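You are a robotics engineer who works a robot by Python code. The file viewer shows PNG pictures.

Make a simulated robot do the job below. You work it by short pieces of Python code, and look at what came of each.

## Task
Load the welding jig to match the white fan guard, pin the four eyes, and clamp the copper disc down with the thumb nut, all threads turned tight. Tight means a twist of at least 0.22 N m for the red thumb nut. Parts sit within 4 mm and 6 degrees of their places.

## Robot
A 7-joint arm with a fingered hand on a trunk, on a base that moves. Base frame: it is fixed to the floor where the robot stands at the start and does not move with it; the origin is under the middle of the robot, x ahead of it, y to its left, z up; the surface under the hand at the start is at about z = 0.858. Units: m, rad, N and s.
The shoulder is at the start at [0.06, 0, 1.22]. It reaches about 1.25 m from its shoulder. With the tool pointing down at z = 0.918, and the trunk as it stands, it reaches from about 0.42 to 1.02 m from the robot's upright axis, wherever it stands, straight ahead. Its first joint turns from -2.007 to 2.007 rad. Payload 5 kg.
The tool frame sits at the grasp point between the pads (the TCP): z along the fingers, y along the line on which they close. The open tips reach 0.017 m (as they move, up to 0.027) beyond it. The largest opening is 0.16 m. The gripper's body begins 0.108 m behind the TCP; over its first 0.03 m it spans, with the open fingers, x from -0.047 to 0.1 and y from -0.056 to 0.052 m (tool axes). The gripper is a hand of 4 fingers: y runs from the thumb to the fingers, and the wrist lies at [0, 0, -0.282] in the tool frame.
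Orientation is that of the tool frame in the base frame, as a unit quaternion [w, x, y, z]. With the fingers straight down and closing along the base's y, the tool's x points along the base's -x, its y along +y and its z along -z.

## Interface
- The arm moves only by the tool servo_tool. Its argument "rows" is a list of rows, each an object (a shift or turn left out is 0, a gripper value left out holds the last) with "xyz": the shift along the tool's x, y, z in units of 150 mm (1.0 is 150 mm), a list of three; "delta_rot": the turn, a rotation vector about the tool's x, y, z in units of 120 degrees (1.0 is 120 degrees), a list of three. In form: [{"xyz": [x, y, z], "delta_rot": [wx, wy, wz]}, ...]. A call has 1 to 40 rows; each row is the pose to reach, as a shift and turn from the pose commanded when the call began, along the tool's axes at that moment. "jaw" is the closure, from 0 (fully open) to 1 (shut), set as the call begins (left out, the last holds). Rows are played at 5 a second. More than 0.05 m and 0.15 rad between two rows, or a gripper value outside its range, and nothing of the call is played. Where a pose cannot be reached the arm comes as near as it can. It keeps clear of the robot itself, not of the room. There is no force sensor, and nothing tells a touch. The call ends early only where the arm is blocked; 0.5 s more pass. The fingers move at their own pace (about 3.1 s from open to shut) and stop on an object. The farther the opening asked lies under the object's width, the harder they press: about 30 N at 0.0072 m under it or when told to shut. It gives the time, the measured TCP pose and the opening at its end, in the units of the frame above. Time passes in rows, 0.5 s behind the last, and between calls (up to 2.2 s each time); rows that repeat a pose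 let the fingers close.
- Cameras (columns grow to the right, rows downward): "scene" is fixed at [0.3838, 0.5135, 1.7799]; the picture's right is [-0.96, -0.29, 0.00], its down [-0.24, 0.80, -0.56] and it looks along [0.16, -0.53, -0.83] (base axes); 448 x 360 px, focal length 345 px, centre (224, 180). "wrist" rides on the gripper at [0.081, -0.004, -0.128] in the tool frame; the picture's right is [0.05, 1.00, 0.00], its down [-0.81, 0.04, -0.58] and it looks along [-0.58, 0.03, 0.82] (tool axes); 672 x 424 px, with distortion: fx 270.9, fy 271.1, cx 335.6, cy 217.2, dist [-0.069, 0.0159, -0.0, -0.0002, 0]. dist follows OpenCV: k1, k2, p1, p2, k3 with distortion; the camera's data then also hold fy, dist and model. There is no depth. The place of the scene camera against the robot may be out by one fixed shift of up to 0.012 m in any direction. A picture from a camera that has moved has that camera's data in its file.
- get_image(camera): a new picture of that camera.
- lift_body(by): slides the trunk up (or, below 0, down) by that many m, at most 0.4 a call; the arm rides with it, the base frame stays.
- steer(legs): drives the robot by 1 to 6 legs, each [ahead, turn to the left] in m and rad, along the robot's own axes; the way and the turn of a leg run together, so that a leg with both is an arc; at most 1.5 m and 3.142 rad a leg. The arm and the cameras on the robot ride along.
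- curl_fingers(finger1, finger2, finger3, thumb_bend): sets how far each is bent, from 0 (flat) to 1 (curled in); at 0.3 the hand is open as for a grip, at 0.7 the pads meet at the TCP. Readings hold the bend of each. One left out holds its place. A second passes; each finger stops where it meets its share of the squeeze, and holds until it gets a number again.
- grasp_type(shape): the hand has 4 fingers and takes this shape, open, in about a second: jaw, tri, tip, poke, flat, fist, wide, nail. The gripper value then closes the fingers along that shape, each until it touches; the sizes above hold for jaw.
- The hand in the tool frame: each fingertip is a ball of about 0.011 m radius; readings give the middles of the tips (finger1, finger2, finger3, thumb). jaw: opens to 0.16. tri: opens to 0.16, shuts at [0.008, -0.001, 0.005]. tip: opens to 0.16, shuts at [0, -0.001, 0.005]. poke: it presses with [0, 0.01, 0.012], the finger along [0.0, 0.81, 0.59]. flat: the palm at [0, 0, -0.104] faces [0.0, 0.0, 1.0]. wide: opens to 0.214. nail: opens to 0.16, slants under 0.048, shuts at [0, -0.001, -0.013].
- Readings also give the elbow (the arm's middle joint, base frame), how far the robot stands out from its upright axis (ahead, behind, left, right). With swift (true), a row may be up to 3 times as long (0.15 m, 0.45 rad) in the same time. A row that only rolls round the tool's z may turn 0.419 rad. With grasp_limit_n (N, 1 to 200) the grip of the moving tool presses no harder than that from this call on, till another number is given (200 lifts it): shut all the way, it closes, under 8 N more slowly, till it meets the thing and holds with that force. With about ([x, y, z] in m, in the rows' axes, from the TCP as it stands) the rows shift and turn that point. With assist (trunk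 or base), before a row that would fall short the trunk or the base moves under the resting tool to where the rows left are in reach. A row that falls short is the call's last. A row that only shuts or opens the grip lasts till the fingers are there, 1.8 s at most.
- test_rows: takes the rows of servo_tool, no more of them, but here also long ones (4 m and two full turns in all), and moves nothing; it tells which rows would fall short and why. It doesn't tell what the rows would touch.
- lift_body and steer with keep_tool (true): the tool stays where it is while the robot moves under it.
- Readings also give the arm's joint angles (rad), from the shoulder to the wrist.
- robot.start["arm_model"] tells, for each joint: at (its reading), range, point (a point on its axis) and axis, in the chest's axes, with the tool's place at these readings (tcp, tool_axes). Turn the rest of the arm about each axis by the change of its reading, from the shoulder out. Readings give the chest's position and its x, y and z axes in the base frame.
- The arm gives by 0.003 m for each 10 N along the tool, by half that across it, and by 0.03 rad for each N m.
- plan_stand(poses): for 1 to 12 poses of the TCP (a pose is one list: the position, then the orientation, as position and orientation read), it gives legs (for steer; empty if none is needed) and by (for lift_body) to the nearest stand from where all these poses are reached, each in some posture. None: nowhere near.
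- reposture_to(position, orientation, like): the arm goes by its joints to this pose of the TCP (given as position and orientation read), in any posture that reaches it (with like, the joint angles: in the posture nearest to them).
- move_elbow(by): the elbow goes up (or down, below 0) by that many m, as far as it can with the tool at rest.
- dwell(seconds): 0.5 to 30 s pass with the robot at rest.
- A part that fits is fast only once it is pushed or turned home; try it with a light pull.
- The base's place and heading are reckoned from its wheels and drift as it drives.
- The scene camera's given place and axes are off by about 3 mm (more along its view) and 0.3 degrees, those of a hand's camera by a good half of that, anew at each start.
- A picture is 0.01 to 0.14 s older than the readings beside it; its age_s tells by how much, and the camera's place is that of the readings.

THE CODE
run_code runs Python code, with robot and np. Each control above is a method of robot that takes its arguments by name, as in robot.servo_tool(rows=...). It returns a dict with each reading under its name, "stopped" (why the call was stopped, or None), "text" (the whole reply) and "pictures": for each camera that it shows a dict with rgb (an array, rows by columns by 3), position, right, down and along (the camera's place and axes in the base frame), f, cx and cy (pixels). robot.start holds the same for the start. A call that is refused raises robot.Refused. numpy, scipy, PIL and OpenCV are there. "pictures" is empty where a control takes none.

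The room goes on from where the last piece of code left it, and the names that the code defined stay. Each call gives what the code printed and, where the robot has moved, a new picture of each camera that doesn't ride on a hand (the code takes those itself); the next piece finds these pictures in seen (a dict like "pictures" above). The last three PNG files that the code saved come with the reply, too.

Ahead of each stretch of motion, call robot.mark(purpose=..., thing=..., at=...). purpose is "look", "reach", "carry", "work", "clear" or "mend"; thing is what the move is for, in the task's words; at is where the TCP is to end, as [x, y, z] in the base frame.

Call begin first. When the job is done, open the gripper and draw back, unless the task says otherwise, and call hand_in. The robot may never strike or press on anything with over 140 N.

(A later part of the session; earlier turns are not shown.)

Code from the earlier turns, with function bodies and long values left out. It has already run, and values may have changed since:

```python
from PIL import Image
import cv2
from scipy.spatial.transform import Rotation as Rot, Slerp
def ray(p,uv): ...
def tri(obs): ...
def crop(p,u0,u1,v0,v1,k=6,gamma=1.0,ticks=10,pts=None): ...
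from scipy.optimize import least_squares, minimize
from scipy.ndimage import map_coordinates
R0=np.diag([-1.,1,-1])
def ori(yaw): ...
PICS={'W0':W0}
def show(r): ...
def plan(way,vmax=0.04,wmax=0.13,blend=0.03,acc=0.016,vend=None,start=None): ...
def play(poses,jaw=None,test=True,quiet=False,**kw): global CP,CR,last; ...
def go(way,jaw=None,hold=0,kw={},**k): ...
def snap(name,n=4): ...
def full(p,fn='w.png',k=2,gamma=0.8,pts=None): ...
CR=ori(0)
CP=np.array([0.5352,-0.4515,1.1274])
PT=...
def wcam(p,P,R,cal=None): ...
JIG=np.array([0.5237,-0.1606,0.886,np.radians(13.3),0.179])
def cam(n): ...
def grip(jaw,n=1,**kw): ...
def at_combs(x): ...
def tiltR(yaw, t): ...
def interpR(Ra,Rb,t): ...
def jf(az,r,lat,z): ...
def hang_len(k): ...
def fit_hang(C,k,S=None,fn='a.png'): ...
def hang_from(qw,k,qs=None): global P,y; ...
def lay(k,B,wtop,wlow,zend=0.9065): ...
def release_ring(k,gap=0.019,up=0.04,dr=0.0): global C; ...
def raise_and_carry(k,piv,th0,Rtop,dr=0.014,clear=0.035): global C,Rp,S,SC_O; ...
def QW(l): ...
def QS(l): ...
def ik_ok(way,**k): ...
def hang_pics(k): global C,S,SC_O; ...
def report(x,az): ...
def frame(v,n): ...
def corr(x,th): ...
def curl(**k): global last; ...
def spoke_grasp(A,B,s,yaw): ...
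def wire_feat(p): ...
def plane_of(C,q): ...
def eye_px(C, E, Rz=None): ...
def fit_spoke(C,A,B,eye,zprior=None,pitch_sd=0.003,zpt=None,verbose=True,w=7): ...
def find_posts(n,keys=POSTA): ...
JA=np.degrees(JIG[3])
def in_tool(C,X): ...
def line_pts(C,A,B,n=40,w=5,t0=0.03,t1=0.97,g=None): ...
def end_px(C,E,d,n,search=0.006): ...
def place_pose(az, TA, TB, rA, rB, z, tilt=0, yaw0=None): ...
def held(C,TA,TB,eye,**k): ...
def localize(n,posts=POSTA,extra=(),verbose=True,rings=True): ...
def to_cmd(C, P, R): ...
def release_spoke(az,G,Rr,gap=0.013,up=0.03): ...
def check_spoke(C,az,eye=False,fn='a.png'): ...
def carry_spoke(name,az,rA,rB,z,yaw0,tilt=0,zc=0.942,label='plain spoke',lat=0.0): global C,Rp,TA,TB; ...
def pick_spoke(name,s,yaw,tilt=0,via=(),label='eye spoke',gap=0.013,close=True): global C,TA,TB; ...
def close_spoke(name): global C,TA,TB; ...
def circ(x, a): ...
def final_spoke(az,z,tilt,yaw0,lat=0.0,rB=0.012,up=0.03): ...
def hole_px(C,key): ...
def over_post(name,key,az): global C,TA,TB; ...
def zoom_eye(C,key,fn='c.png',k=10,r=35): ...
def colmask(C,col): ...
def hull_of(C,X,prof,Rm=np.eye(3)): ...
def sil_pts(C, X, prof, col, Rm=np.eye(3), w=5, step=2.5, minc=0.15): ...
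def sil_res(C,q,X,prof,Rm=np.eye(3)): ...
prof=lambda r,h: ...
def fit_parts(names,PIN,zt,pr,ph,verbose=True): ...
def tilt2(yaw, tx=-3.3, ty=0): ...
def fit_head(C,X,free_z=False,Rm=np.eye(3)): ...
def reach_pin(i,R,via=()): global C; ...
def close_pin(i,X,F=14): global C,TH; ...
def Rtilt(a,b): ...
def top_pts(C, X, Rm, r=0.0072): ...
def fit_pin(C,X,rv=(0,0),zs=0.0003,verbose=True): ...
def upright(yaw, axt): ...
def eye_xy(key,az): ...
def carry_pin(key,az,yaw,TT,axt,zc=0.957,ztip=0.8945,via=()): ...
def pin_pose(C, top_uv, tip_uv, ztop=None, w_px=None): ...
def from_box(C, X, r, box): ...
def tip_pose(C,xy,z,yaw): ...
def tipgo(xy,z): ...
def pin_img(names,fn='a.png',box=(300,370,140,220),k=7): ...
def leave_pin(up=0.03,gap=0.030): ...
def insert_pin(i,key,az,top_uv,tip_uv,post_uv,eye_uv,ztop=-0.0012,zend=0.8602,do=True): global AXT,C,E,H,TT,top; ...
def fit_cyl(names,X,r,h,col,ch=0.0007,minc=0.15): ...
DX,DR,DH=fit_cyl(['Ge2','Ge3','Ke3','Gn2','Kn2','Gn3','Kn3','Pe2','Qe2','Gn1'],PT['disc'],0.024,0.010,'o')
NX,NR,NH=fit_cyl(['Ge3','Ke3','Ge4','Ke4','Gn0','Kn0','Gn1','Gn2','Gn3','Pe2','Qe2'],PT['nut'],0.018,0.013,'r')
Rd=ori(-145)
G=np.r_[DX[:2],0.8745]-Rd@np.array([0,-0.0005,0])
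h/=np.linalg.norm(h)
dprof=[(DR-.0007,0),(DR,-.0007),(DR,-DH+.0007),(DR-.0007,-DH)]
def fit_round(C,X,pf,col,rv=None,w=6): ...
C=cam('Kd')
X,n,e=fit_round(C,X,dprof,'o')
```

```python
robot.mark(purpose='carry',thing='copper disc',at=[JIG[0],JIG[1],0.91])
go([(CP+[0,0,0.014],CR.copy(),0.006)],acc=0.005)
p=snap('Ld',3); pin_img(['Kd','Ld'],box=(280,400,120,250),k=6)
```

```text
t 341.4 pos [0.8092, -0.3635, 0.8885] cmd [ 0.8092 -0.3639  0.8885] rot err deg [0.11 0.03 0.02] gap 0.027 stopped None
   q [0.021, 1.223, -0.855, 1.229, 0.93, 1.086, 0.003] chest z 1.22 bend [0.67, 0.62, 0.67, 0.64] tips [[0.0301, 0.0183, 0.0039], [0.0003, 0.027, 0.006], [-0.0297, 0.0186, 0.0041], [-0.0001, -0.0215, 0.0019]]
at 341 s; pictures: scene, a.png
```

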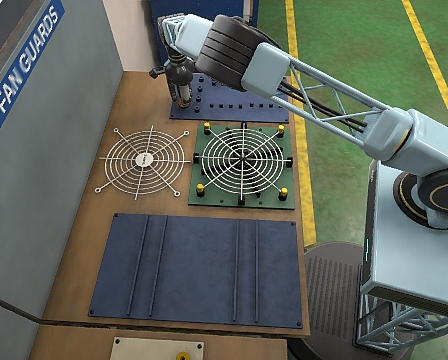

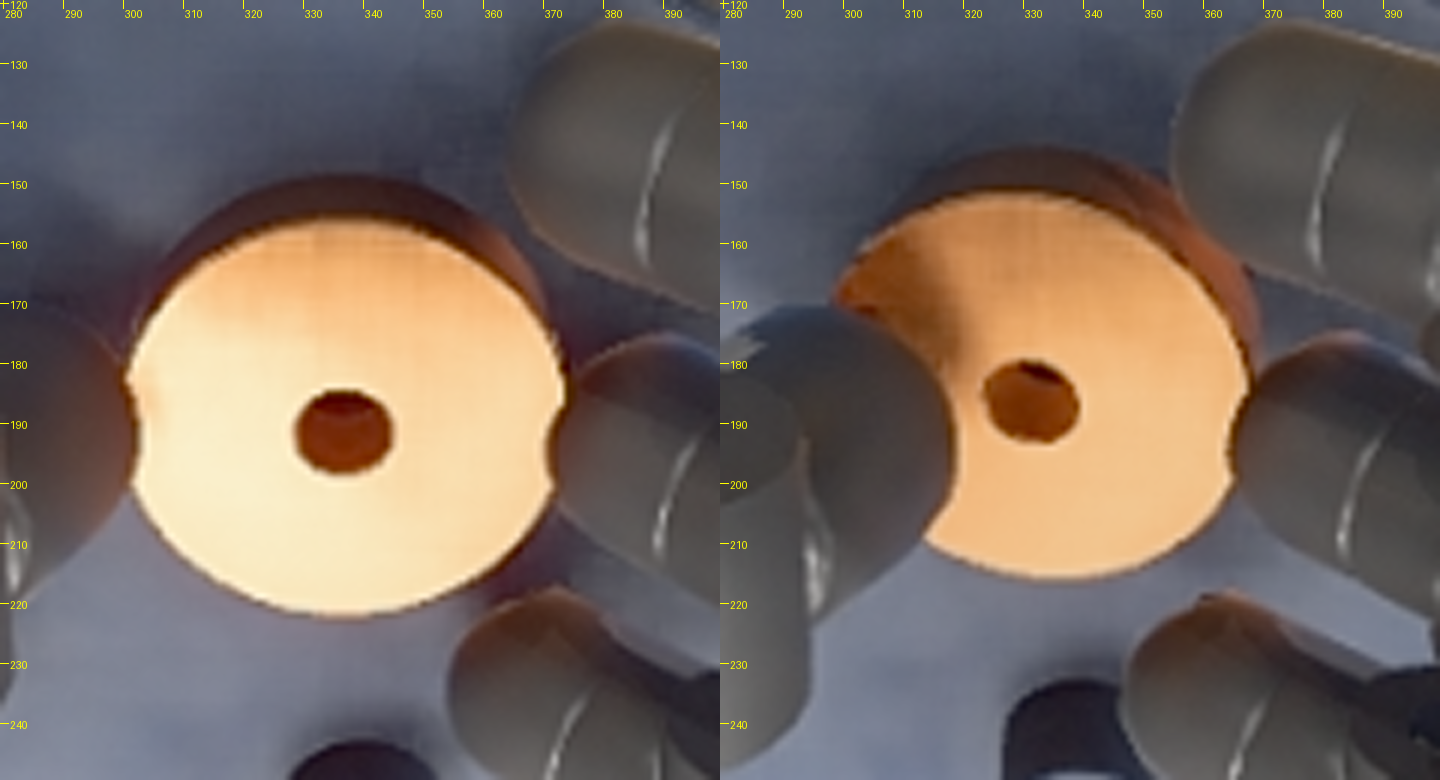

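```python
robot.mark(purpose='mend',thing='copper disc',at=(CP+[0,0,0.02]).tolist())
play([(CP-[0,0,0.002],CR.copy())]*4+plan([(CP+[0,0,0.022],CR.copy(),0.012)],acc=0.008,start=(CP-[0,0,0.002],CR.copy())),jaw=1-0.056/0.16)
p=snap('Md',3); C=cam('Md'); X,n,e=fit_round(C,DX,dprof,'o',w=9); print(X.round(4),n,e,'in tool',in_tool(C,X))
full(C,'a.png',gamma=0.7,pts=hull_of(C,X,dprof)[0][::2])
```

```text
t 343.4 pos [0.8084, -0.365, 0.9121] cmd [ 0.8092 -0.3639  0.9105] rot err deg [0.11 0.03 0.02] gap 0.0559 stopped None
   q [0.01, 1.203, -0.876, 1.236, 0.927, 1.112, 0.003] chest z 1.2204 bend [0.56, 0.56, 0.56, 0.56] tips [[0.0309, 0.0378, 0.0057], [-0.0002, 0.0391, 0.0055], [-0.0301, 0.038, 0.0058], [-0.0002, -0.0403, 0.0041]]
[ 0.8095 -0.3625  0.8694] 57 0.2 in tool [ 0.0013 -0.0002  0.041 ]
at 343 s; pictures: scene, a.png
```

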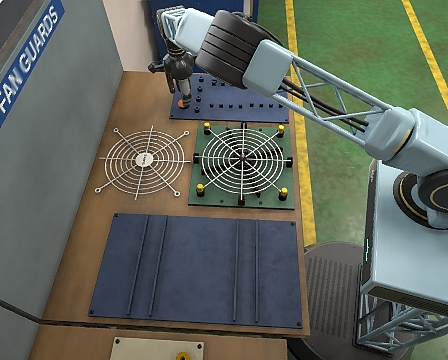

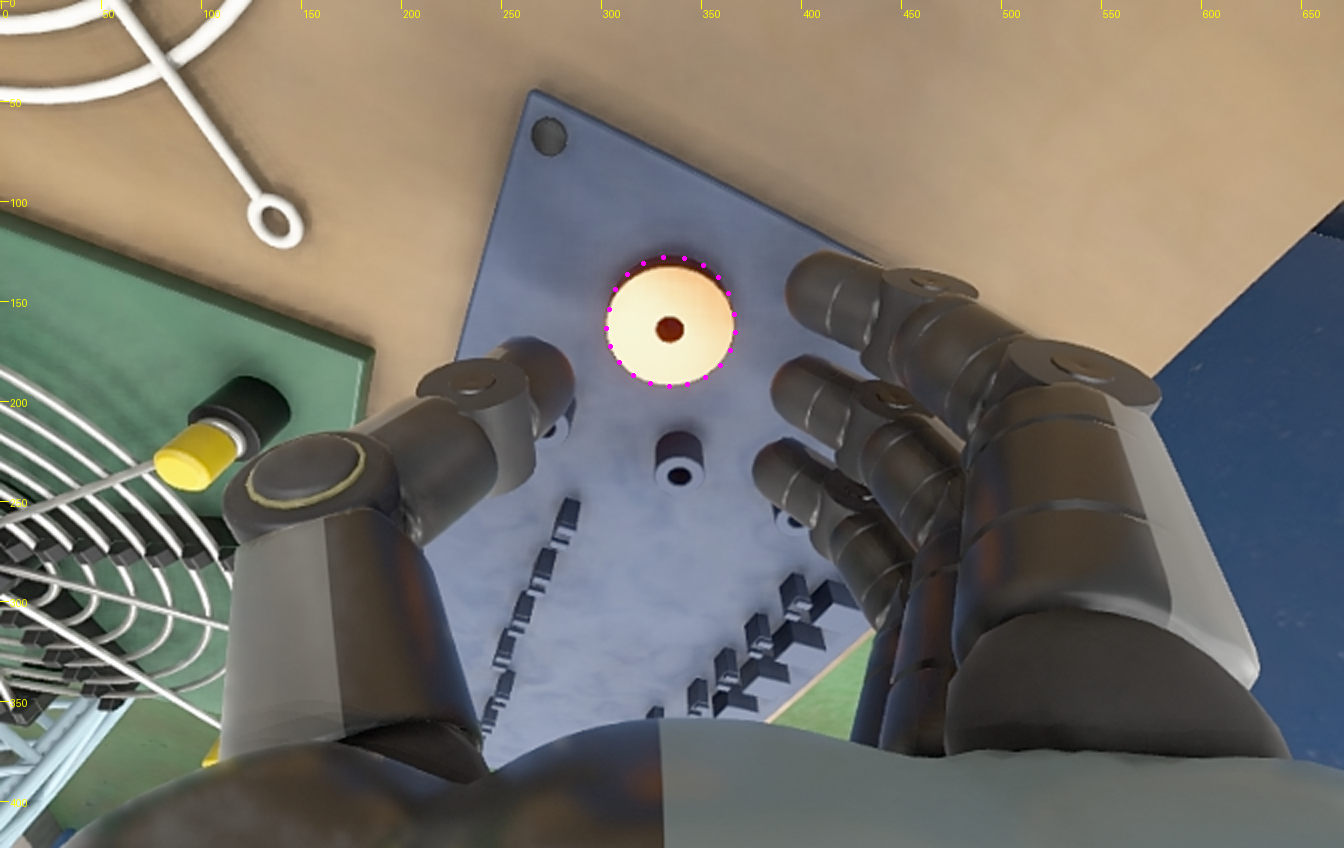

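```python
r=robot.grasp_type(shape='nail'); last=r; show(r)
grip(1-0.048/0.16,n=1,grasp_limit_n=200)
print(last['text'])
p=snap('N1',3); C=cam('N1'); full(C,'a.png',gamma=0.6); crop(C,220,460,120,290,k=5,gamma=0.5).save('b.png')
```

```text
t 344.3 pos [0.8083, -0.3656, 0.9111] cmd [ 0.8092 -0.3639  0.9105] rot err deg [0.11 0.03 0.02] gap 0.1601 stopped None
   q [0.01, 1.201, -0.876, 1.236, 0.927, 1.112, 0.003] chest z 1.2204 bend [0.06, 0.3, 0.06, 0.3] tips [[0.0298, 0.1196, -0.011], [-0.0002, 0.0896, 0.0078], [-0.0305, 0.1203, -0.0111], [0.0004, -0.0928, 0.0052]]
t 347.3 pos [0.8083, -0.3656, 0.9111] cmd [ 0.8092 -0.3639  0.9105] rot err deg [0.11 0.03 0.02] gap 0.0483 stopped None
   q [0.01, 1.201, -0.876, 1.236, 0.927, 1.112, 0.003] chest z 1.2204 bend [0.02, 0.62, 0.01, 0.45] tips [[0.0296, 0.1248, -0.0156], [0.0001, 0.0342, -0.0121], [-0.0296, 0.1262, -0.0156], [0.0008, -0.0372, -0.0126]]
time_s: 347.3
position: [0.8083, -0.3656, 0.9111]
orientation: [-0.001, 0.954, 0.301, 0.0]
finger_gap: 0.0483
shape: nail
bend: [0.02, 0.62, 0.01, 0.45]
fingertips: [[0.0296, 0.1248, -0.0156], [0.0001, 0.0342, -0.0121], [-0.0296, 0.1262, -0.0156], [0.0008, -0.0372, -0.0126]]
joint angles: [0.01, 1.201, -0.876, 1.236, 0.927, 1.112, 0.003]
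elbow: [0.5358, -0.0362, 1.3753]
joints allow a turn about the tool's z of: [3.142, -4.014]
trunk travel left (down, up): [-0.575, 0.415]
robot x, y, heading: [-0.0016, 0.0001, -0.001]
stands out: [0.922, 0.31, 0.35, 0.502]
chest position: [0.0007, 0.0008, 1.2204]
chest axes: [[1.0, 0.0, -0.0001], [0.0, 1.0, 0.0], [0.0001, 0.0, 1.0]]
at 347 s; pictures: scene, a.png, b.png
```

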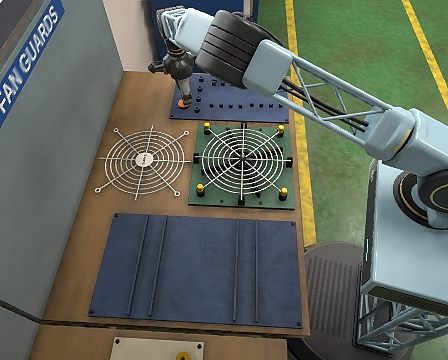

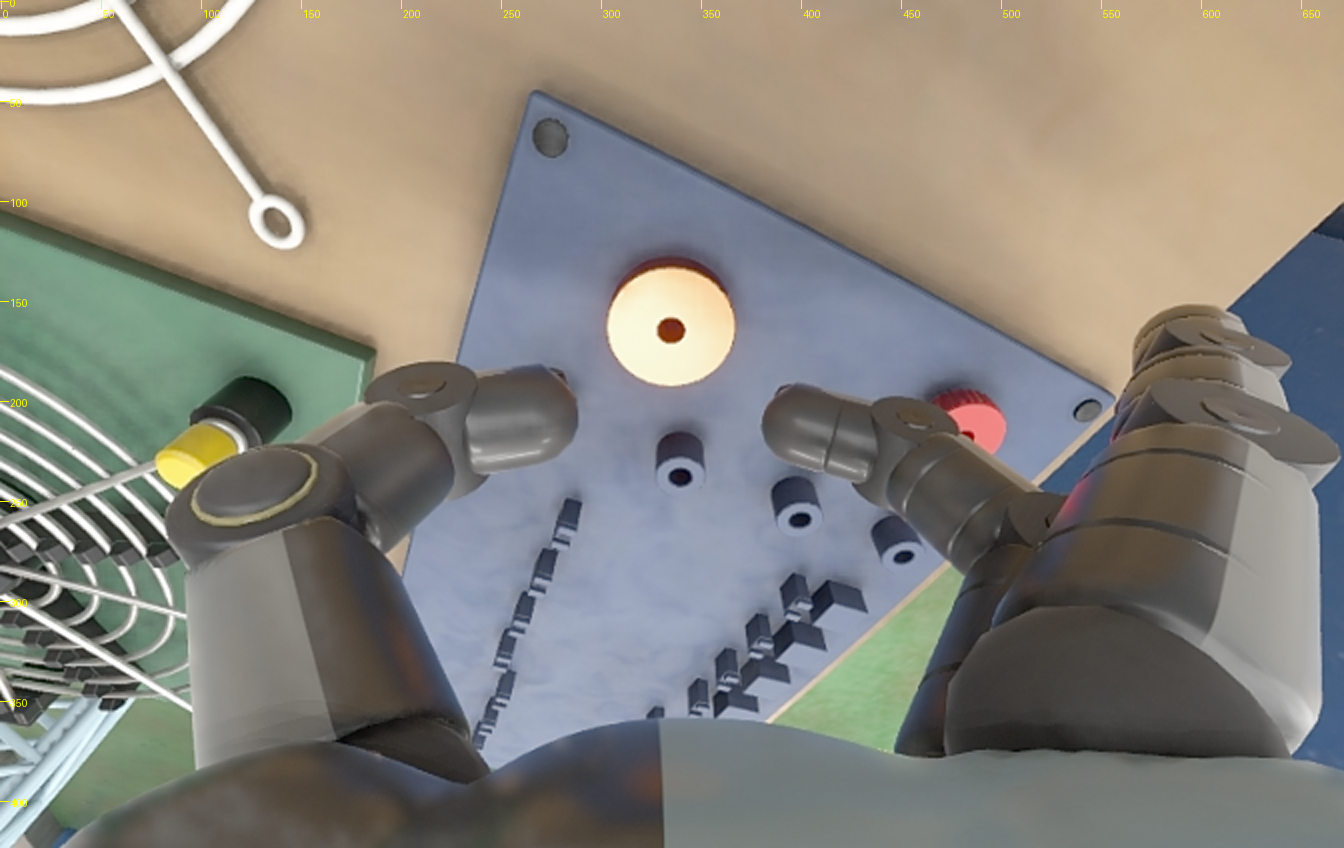

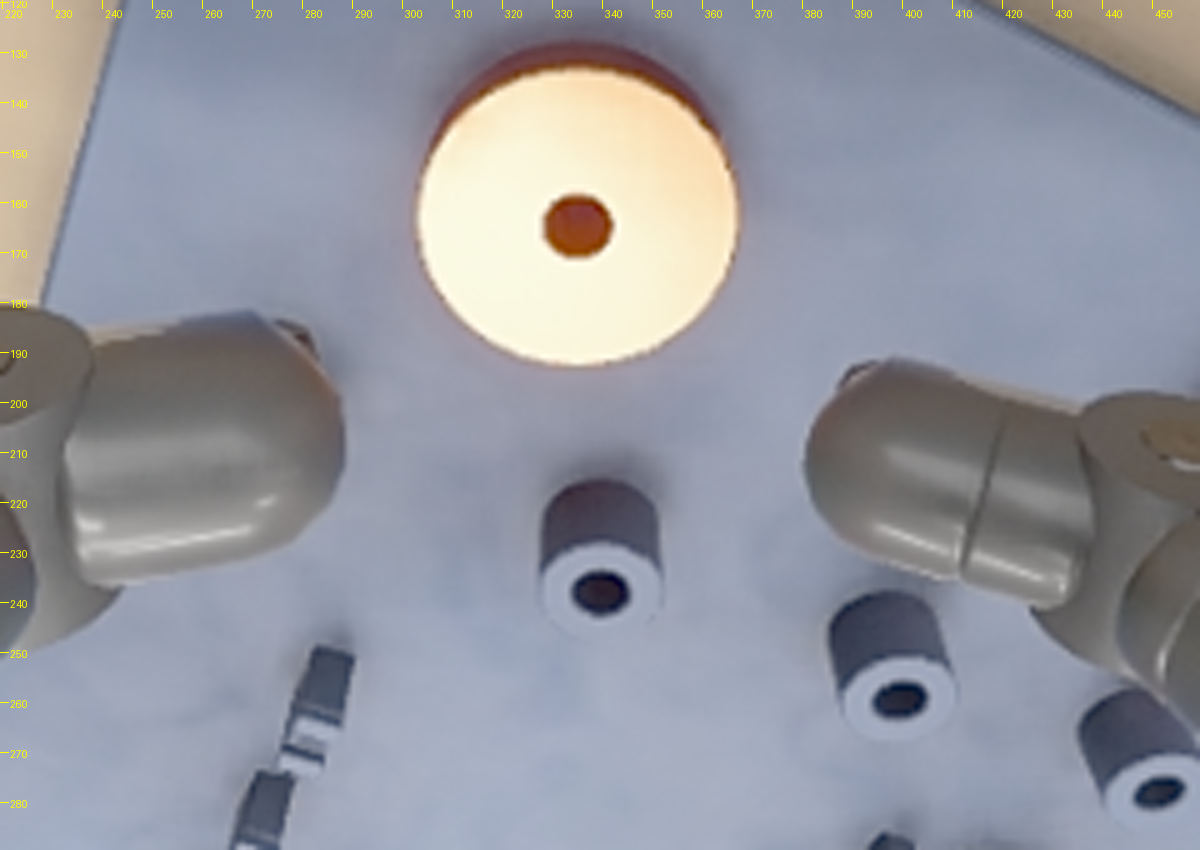

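```python
r=robot.grasp_type(shape='jaw'); last=r; show(r)
DX=np.array([0.8094,-0.3627,0.8694]); Rd=tiltR(-145,-2.6)
G=np.r_[DX[:2],0.8736]; G[:2]-=(Rd@np.array([0,0.0002,0.006]))[:2]
robot.mark(purpose='mend',thing='copper disc',at=G.tolist())
play([(CP.copy(),CR.copy())]*6+plan([(G+[0,0,0.018],Rd,0.008),(G,Rd,0.005)],acc=0.005),jaw=1-0.056/0.16)
p=snap('Gd2',3); C=cam('Gd2'); X,n,e=fit_round(C,DX,dprof,'o'); print(X.round(4),n,e,'in tool',in_tool(C,X),'true-cmd',((C['P']-CP)*1e3).round(1))
for t in last['fingertips']: print((C['P']+C['R']@np.array(t)).round(4))
crop(C,220,460,100,270,k=5,gamma=0.6,pts=hull_of(C,X,dprof)[0][::2]).save('a.png')
```

```text
t 348.2 pos [0.8083, -0.3656, 0.911] cmd [ 0.8092 -0.3639  0.9105] rot err deg [0.11 0.03 0.02] gap 0.1595 stopped None
   q [0.01, 1.201, -0.876, 1.236, 0.927, 1.112, 0.003] chest z 1.2204 bend [0.29, 0.3, 0.29, 0.31] tips [[0.0299, 0.092, 0.0062], [0.0008, 0.0903, 0.0065], [-0.0297, 0.0925, 0.0062], [-0.0004, -0.0889, 0.0059]]
t 353.3 pos [0.8092, -0.3629, 0.8769] cmd [ 0.8091 -0.3623  0.8736] rot err deg [0.29 0.07 0.17] gap 0.0573 stopped None
   q [0.0, 1.223, -0.85, 1.271, 0.951, 1.018, -0.016] chest z 1.2205 bend [0.56, 0.56, 0.56, 0.55] tips [[0.0295, 0.0382, 0.0058], [-0.0007, 0.0376, 0.0061], [-0.0304, 0.0379, 0.0061], [0.0, -0.0416, 0.0025]]
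[ 0.8095 -0.3634  0.8694] 104 0.54 in tool [-0.0006  0.001   0.0078] true-cmd [0.  0.3 3.6]
[ 0.8554 -0.3765  0.8729]
[ 0.8304 -0.3934  0.8725]
[ 0.8062 -0.4107  0.8724]
[ 0.7853 -0.3281  0.8731]
at 353 s; pictures: scene, a.png
```

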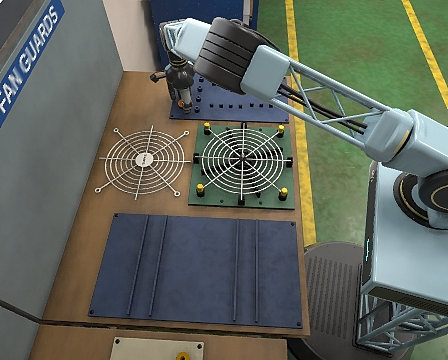

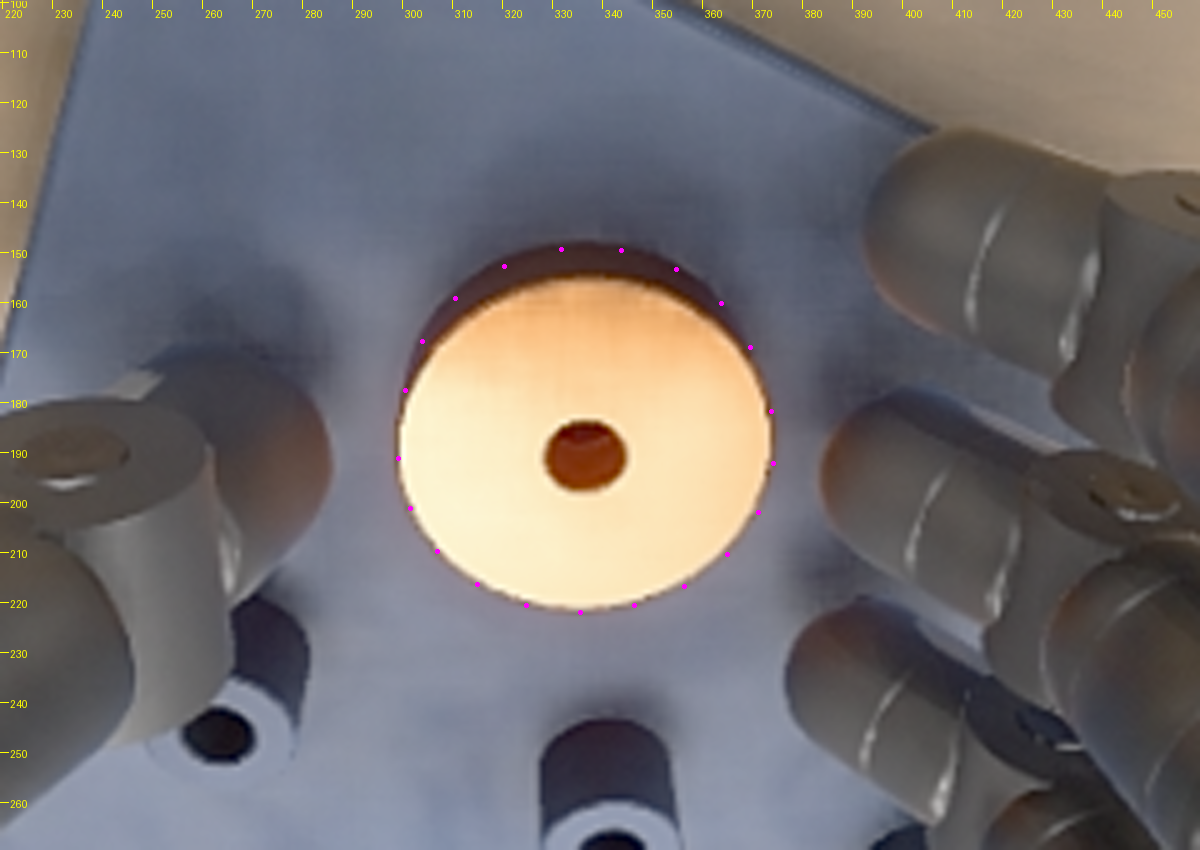

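```python
def tool_ray(n,uv):
    T=wcam(PICS[n],np.zeros(3),R0); return R0@T['position'],R0@ray(T,np.array(uv,float))
def at_x(n,uv,x): o,d=tool_ray(n,uv); return o+d*(x-o[0])/d[0]
def at_z(n,uv,z): o,d=tool_ray(n,uv); return o+d*(z-o[2])/d[2]
for n,uv,tip,xx in (('N1',(211.3,192.3),(-0.0372,-0.0126),0.0135),('N1',(457.5,208),(0.0342,-0.0121),0.0115),('Md',(235.5,191.5),(-0.0403,0.0041),0.0135),('Md',(445,199),(0.0385,0.006),0.0115)):
    J=at_x(n,uv,xx); v=np.array(tip)-J[1:]; print(n,J.round(4),'len',np.linalg.norm(v).round(4),'slant',np.degrees(np.arctan2(abs(v[0]),v[1])).round(1))
for z in (0.0,0.002,0.004): print(z,[at_z('N1',uv,z).round(4) for uv in ((279,183.5),(282,186),(283.5,191),(391,192.5),(388,195),(387.3,197))])
K=Image.new('RGB',(1440,720)); K.paste(crop(cam('N1'),255,300,175,220,k=16,gamma=0.5),(0,0)); K.paste(crop(cam('N1'),372,417,180,225,k=16,gamma=0.5),(720,0)); K.save('a.png')
K=Image.new('RGB',(1440,720)); K.paste(crop(cam('Md'),235,295,160,220,k=12,gamma=0.45),(0,0)); K.paste(crop(cam('Md'),375,435,165,225,k=12,gamma=0.45),(720,0)); K.save('b.png')
```

```text
N1 [ 0.0135 -0.0585 -0.0215] len 0.0231 slant 67.3
N1 [ 0.0115  0.0578 -0.0225] len 0.0258 slant 66.2
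Md [ 0.0135 -0.0476 -0.0199] len 0.0251 slant 17.0
Md [ 0.0115  0.0543 -0.0146] len 0.026 slant 37.4
0.0 [array([ 0.0078, -0.031 ,  0.    ]), array([ 0.0063, -0.0294,  0.    ]), array([ 0.0032, -0.0288,  0.    ]), array([0.0054, 0.0303, 0.    ]), array([0.0037, 0.0289, 0.    ]), array([0.0024, 0.0288, 0.    ])]
0.002 [array([ 0.0067, -0.0314,  0.002 ]), array([ 0.0052, -0.0298,  0.002 ]), array([ 0.0021, -0.0292,  0.002 ]), array([0.0043, 0.0309, 0.002 ]), array([0.0025, 0.0295, 0.002 ]), array([0.0012, 0.0293, 0.002 ])]
0.004 [array([ 0.0056, -0.0318,  0.004 ]), array([ 0.0041, -0.0302,  0.004 ]), array([ 0.0009, -0.0295,  0.004 ]), array([0.0031, 0.0314, 0.004 ]), array([0.0014, 0.03  , 0.004 ]), array([0.    , 0.0298, 0.004 ])]
at 353 s; pictures: a.png, b.png
```

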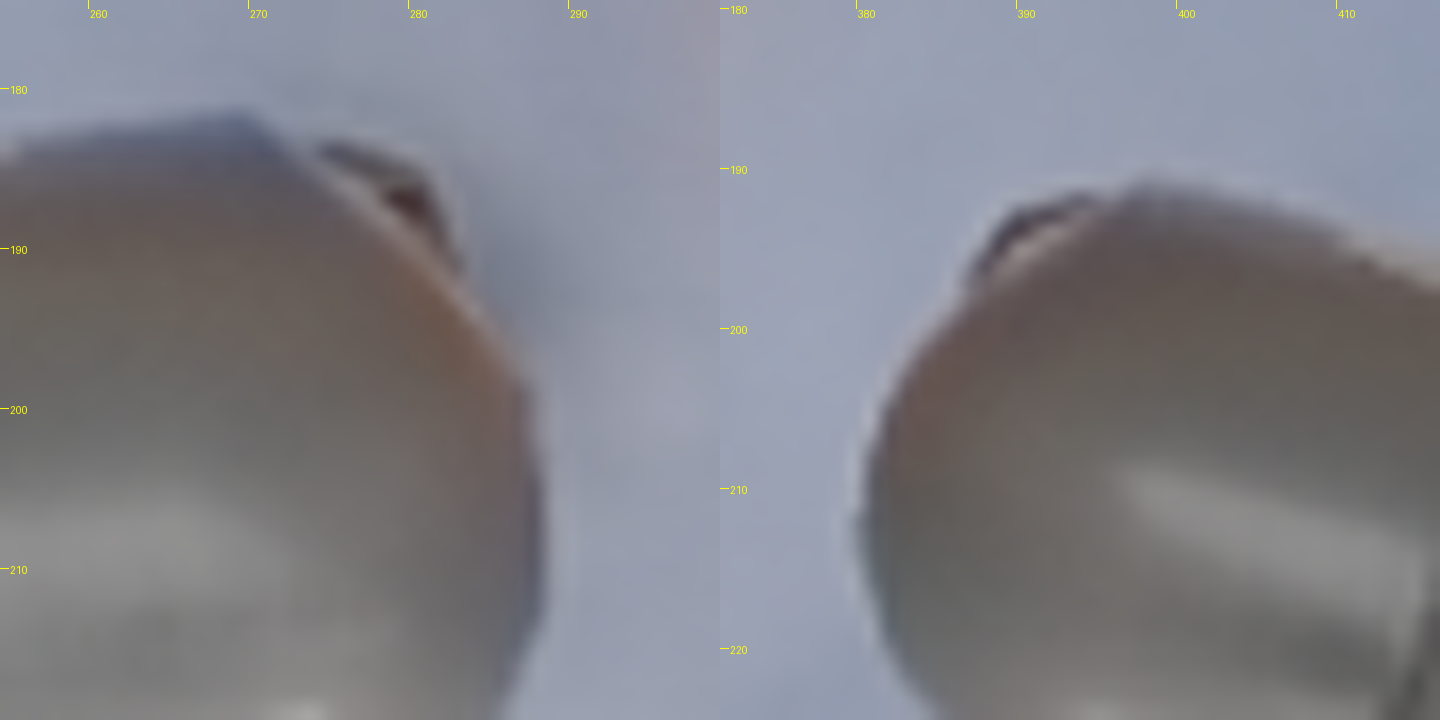

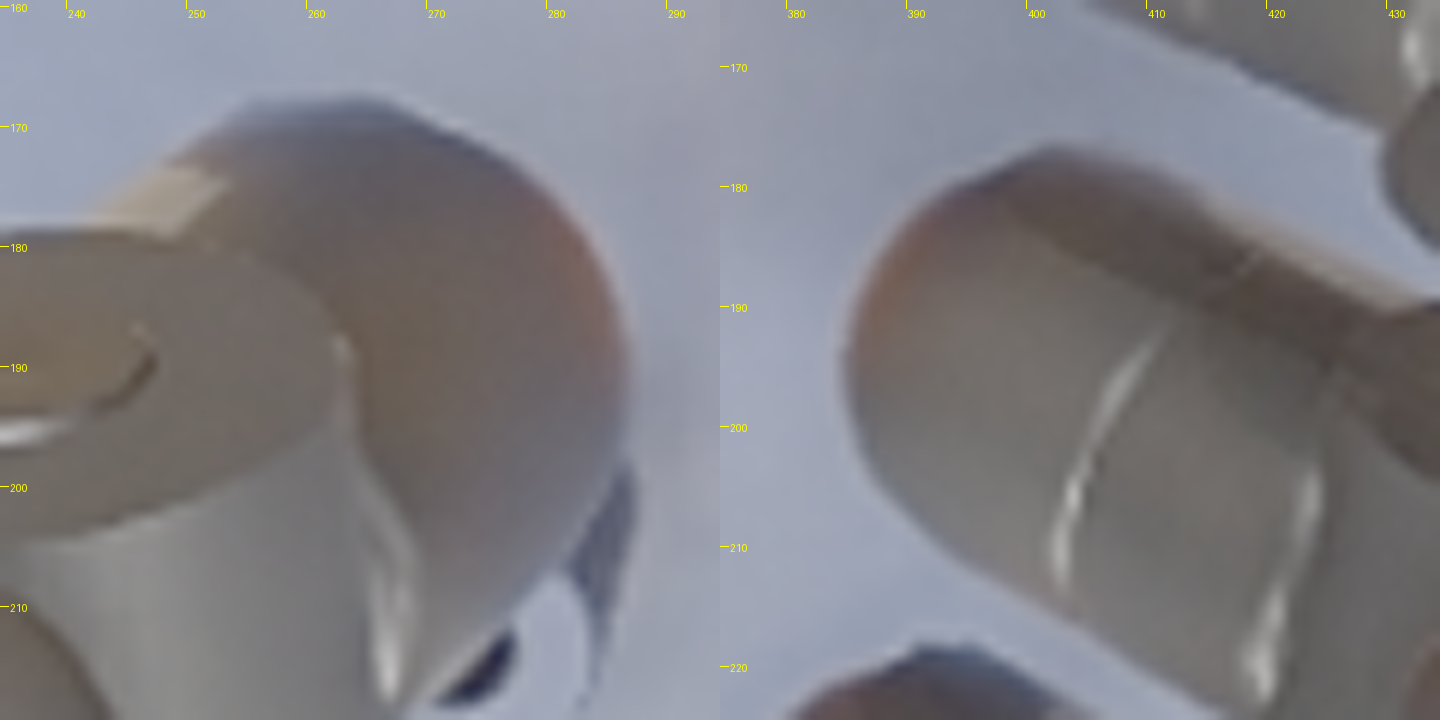

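```python
Rd=ori(-132); DX=np.array([0.8096,-0.3631,0.8694]); G=np.r_[DX[:2],0.8643]
robot.mark(purpose='mend',thing='copper disc',at=G.tolist())
go([(CP+[0,0,0.012],CR.copy(),0.012),(np.r_[G[:2],0.905],Rd,0.012)],acc=0.008)
r=robot.grasp_type(shape='nail'); last=r; show(r)
grip(1-0.046/0.16,n=1,grasp_limit_n=200)
p=snap('N2',3); C=cam('N2'); X,n,e=fit_round(C,DX,dprof,'o'); print(X.round(4),n,e,'in tool',in_tool(C,X),'true-cmd',((C['P']-CP)*1e3).round(1))
print('holder4',in_tool(C,np.array([0.752,-0.3478,0.876])),'nut',in_tool(C,NX))
full(C,'a.png',gamma=0.7,pts=hull_of(C,X,dprof)[0][::2])
```

```text
t 355.4 pos [0.8098, -0.3634, 0.9048] cmd [ 0.8096 -0.3631  0.905 ] rot err deg [-0.21 -0.09  0.05] gap 0.0556 stopped None
   q [0.023, 1.196, -0.841, 1.234, 0.899, 1.086, -0.206] chest z 1.2209 bend [0.56, 0.56, 0.56, 0.56] tips [[0.0295, 0.0382, 0.0058], [-0.0007, 0.0376, 0.0061], [-0.0304, 0.0379, 0.0061], [0.0, -0.041, 0.0049]]
t 356.3 pos [0.8098, -0.3633, 0.9048] cmd [ 0.8096 -0.3631  0.905 ] rot err deg [-0.21 -0.09  0.05] gap 0.1584 stopped None
   q [0.023, 1.196, -0.841, 1.234, 0.899, 1.086, -0.206] chest z 1.2209 bend [0.05, 0.31, 0.05, 0.31] tips [[0.0299, 0.1211, -0.0117], [-0.0002, 0.0889, 0.0061], [-0.0297, 0.1212, -0.012], [0.0, -0.0873, 0.0066]]
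t 359.2 pos [0.8098, -0.3633, 0.9048] cmd [ 0.8096 -0.3631  0.905 ] rot err deg [-0.21 -0.09  0.05] gap 0.0474 stopped None
   q [0.023, 1.196, -0.841, 1.234, 0.899, 1.086, -0.206] chest z 1.2209 bend [0.03, 0.63, 0.01, 0.46] tips [[0.0303, 0.1217, -0.0125], [0.0001, 0.0334, -0.0107], [-0.0304, 0.1245, -0.015], [-0.0009, -0.0364, -0.0137]]
[ 0.8094 -0.3634  0.8694] 83 0.28 in tool [-0.0003 -0.0001  0.0355] true-cmd [ 0.1 -0.1 -0.1]
holder4 [-0.0272 -0.0532  0.0288] nut [-0.0609  0.1035  0.0324]
at 359 s; pictures: scene, a.png
```

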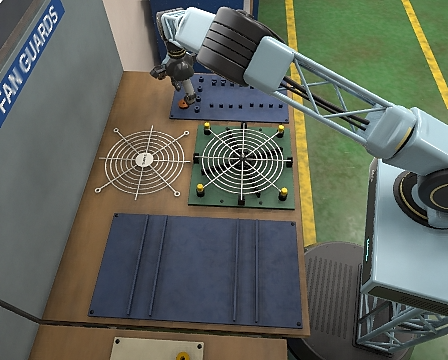

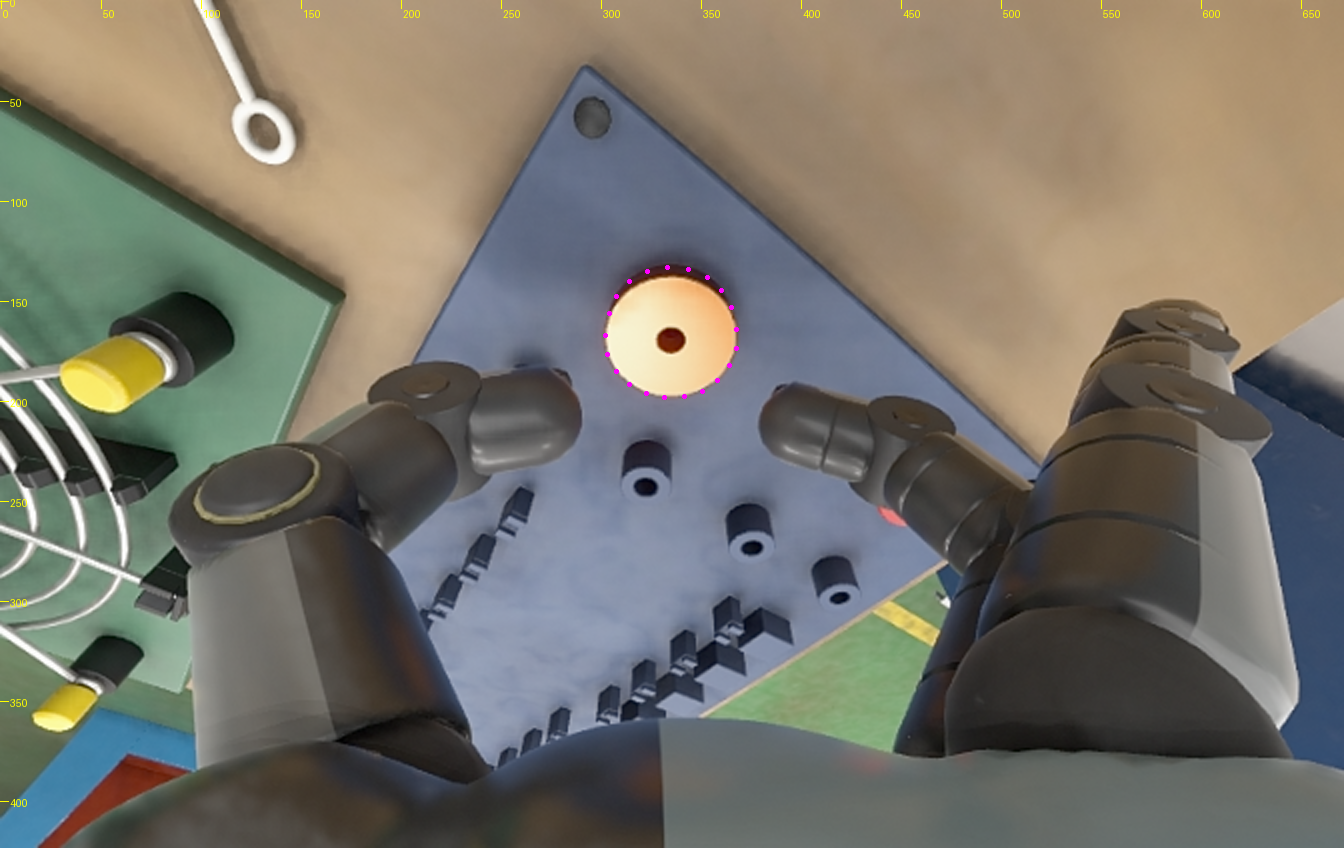

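```python
G=np.r_[X[:2],0.8640]-Rd@np.array([0,-0.0003,0])
go([(G,Rd,0.012)],acc=0.007)
p=snap('N3',3)
grip(1-0.022/0.16,n=3,grasp_limit_n=10)
p=snap('N4',3); pin_img(['N3','N4'],box=(260,410,130,250),k=5); full(cam('N4'),'b.png',gamma=0.7)
```

```text
t 360.7 pos [0.8096, -0.3655, 0.8645] cmd [ 0.8097 -0.3636  0.864 ] rot err deg [-0.21 -0.09  0.05] gap 0.047 stopped None
   q [0.038, 1.237, -0.808, 1.223, 0.909, 1.042, -0.209] chest z 1.2209 bend [0.06, 0.63, 0.02, 0.46] tips [[0.0298, 0.1181, -0.0089], [0.0001, 0.0334, -0.0107], [-0.0303, 0.1242, -0.0149], [-0.0009, -0.0364, -0.0137]]
t 362.3 pos [0.8096, -0.3656, 0.865] cmd [ 0.8097 -0.3636  0.864 ] rot err deg [-0.21 -0.09  0.05] gap 0.0352 stopped None
   q [0.04, 1.237, -0.808, 1.223, 0.909, 1.042, -0.209] chest z 1.2209 bend [0.12, 0.66, 0.13, 0.5] tips [[0.0299, 0.1102, -0.004], [0.0006, 0.0286, -0.0118], [-0.03, 0.112, -0.0048], [-0.0008, -0.0317, -0.0143]]
at 362 s; pictures: scene, a.png, b.png
```

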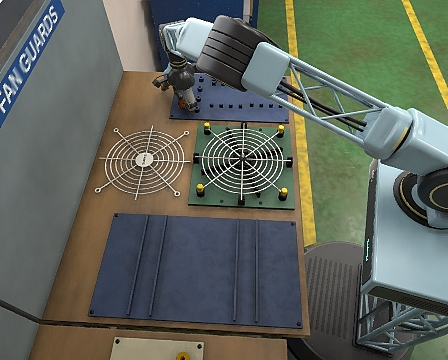

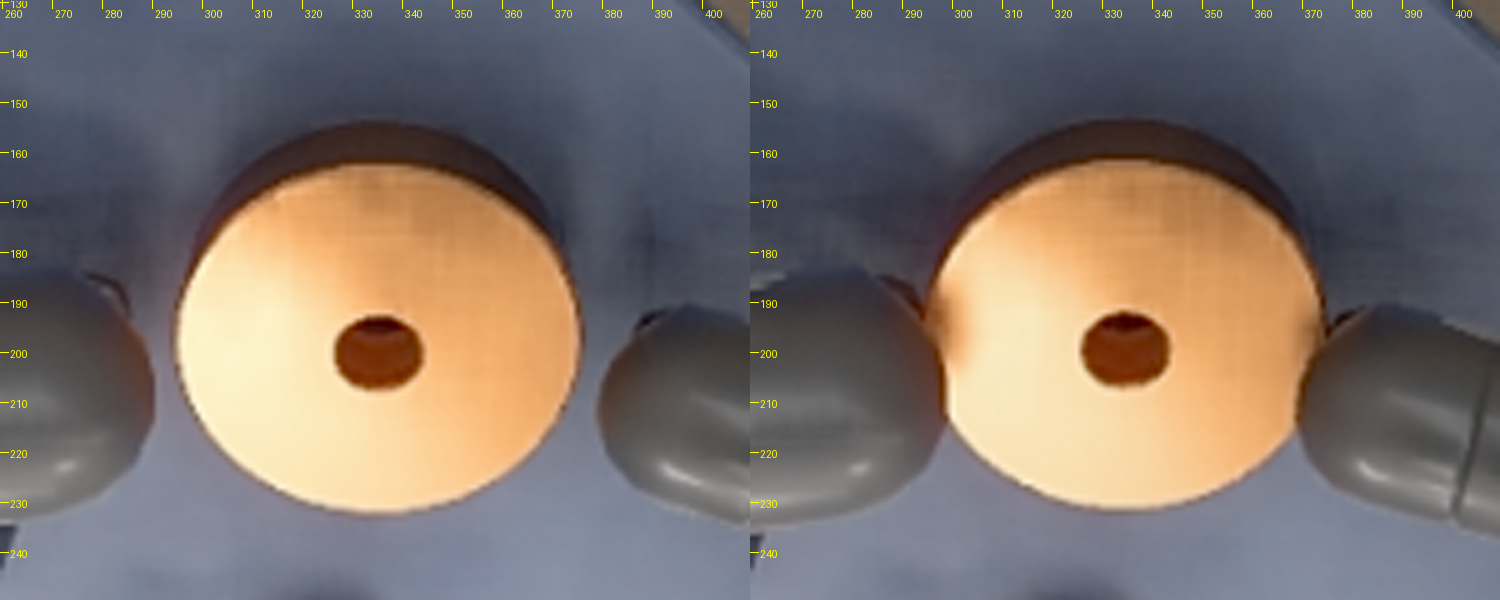

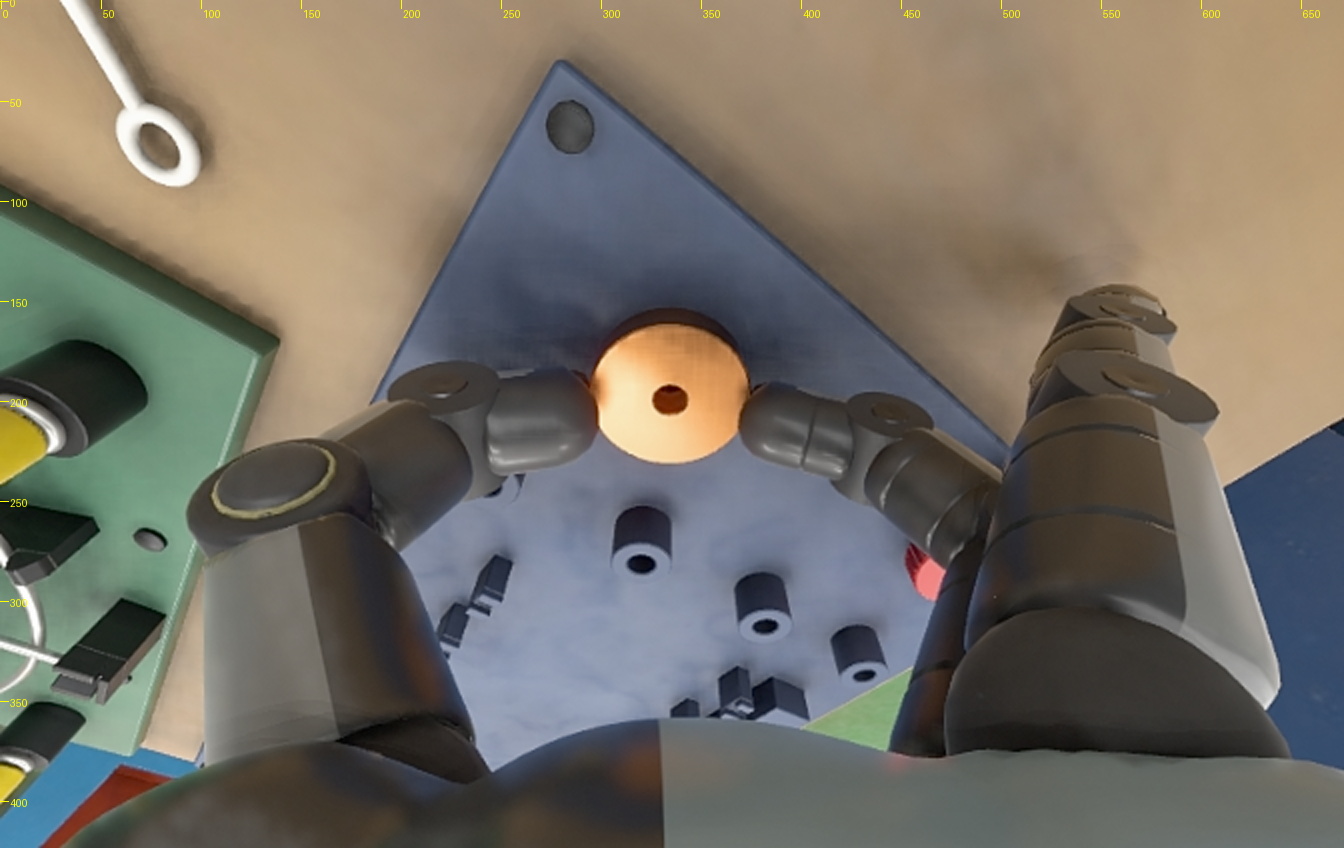

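```python
robot.mark(purpose='carry',thing='copper disc',at=[JIG[0],JIG[1],0.90])
go([(CP+[0,0,0.012],CR.copy(),0.007)],acc=0.006)
p=snap('N5',2); pin_img(['N4','N5'],box=(260,410,130,250),k=5)
```

```text
t 363.4 pos [0.8086, -0.3639, 0.8757] cmd [ 0.8097 -0.3636  0.876 ] rot err deg [-0.21 -0.09  0.05] gap 0.0334 stopped None
   q [0.03, 1.229, -0.826, 1.227, 0.915, 1.058, -0.211] chest z 1.2199 bend [0.14, 0.66, 0.22, 0.51] tips [[0.0297, 0.1097, -0.0024], [-0.0001, 0.0272, -0.0112], [-0.03, 0.1019, 0.0017], [-0.0007, -0.0314, -0.0135]]
at 363 s; pictures: scene, a.png
```

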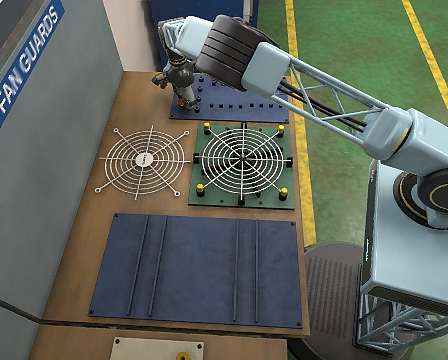

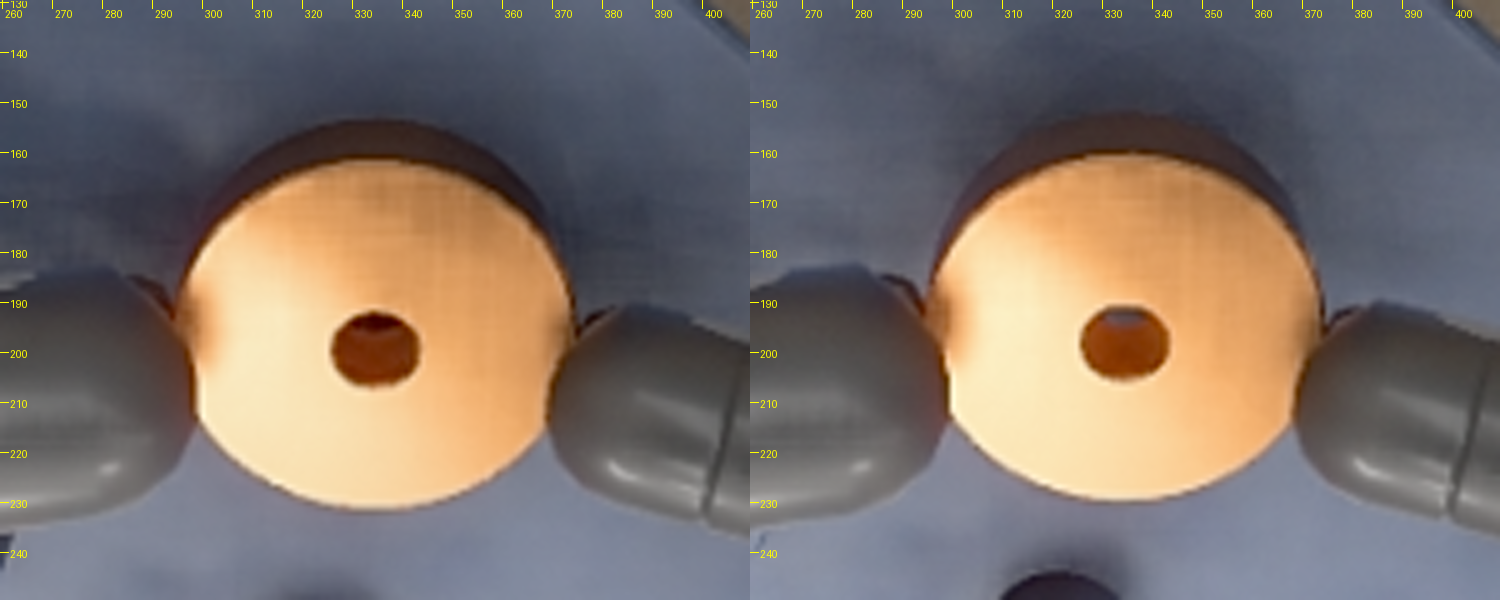

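```python
def disc_px(n,uv0=(334.5,198)):
    g=PICS[n]['rgb'][...,1].astype(np.float32); uv=np.array(uv0,float); a=np.linspace(0,2*np.pi,32,endpoint=False)
    for it in range(3):
        pts=[]
        for t in a:
            d=np.array([np.cos(t),np.sin(t)*0.84]); s=np.arange(5,13,.1); v=map_coordinates(g,(uv+s[:,None]*d).T[::-1],order=1); m=(v[-10:].mean()+v[:10].mean())/2; i=np.where(v<m)[0]
            if len(i): pts.append(uv+s[i[-1]]*d)
        e=cv2.fitEllipse(np.array(pts,np.float32)); uv=np.array(e[0])
    out=[]
    for sg in (-1,1):
        vs=[]
        for du in (-6,-3,0,3,6):
            s=np.arange(26,44,.1); q=uv+[du,0]+sg*s[:,None]*np.array([-0.03,1]); v=map_coordinates(colmask(PICS[n],'o') if sg>0 else PICS[n]['rgb'][...,0].astype(np.float32),q.T[::-1],order=1); vs.append(s[np.argmin(np.gradient(cv2.GaussianBlur(v[:,None],(0,0),4)[:,0]))])
        out.append(np.mean(vs))
    return uv,np.round(out,1),np.round(e[1],1)
p=snap('N6',2)
for n in ('N3','N4','N5','N6'): print(n,disc_px(n))
print('N3',at_z('N3',disc_px('N3')[0],-0.0049).round(4),'N5',at_z('N5',disc_px('N5')[0],-0.0036).round(4))
S,res=tri([(cam('Qe3'),np.array([326.3,285.5])),(cam('Qe2'),np.array([324.0,286.3])),(cam('Qe4'),np.array([327.4,278.0]))]); print('stud top',S.round(4),res,JIG)
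if abs(disc_px('N6')[0][1]-disc_px('N5')[0][1])<0.7:
    HT=at_z('N5',disc_px('N5')[0],-0.0036); Rd2=ori(JA-135); G=np.r_[JIG[:2]-(Rd2@HT)[:2],0.927]
    D=np.linalg.norm((G-CP)[:2]); f=lambda s:CP[:2]+(G-CP)[:2]*s/D
    go([(CP+[0,0,0.025],CR.copy(),0.014),(np.r_[f(0.04),0.94],interpR(CR,Rd2,0.1),0.03),(np.r_[f(D-0.02),0.94],Rd2,0.036),(G,Rd2,0.012)],acc=0.01,blend=0.03)
    p=snap('N7',2); print('N7',disc_px('N7')); C=localize('N7',posts=[]); full(C,'a.png',gamma=0.7); pin_img(['N6','N7'],fn='b.png',box=(260,410,130,250),k=5)
```

```text
N3 (array([335.22177124, 200.22364807]), array([37.6, 32.4]), array([14.9, 18. ]))
N4 (array([334.60107422, 199.5735321 ]), array([37.8, 32.4]), array([15. , 17.9]))
N5 (array([334.42501831, 198.11422729]), array([37.5, 32.3]), array([15. , 17.9]))
N6 (array([334.41003418, 198.11581421]), array([37.5, 32.3]), array([15. , 17.9]))
N3 [ 0.0018 -0.0003 -0.0049] N5 [ 0.0023 -0.0008 -0.0036]
stud top [ 0.5287 -0.1582  0.9097] [array([-0.02,  0.13]), array([ 0.34, -0.75]), array([0.59, 0.57])] [ 0.52788648 -0.15884319  0.88316951  0.22940224  0.17994107]
t 367.3 pos [0.5268, -0.1615, 0.9272] cmd [ 0.5273 -0.1612  0.927 ] rot err deg [0.   0.   0.01] gap 0.0333 stopped None
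   q [-0.342, 0.714, -0.801, 2.248, 0.998, 0.593, -0.675] chest z 1.2197 bend [0.24, 0.66, 0.27, 0.51] tips [[0.0302, 0.0987, 0.0029], [-0.0001, 0.0272, -0.0112], [-0.0302, 0.0955, 0.004], [-0.0007, -0.0314, -0.0135]]
N7 (array([333.97982788, 196.87190247]), array([36.3, 33.4]), array([15.9, 19.7]))
loc N7 posts 0 ring pts 119 d [ 0.2  0.1 -0.3  0.7 -0.3  0. ] res [] true-cmd [-0.3  0.1 -0.2]
at 367 s; pictures: scene, a.png, b.png
```

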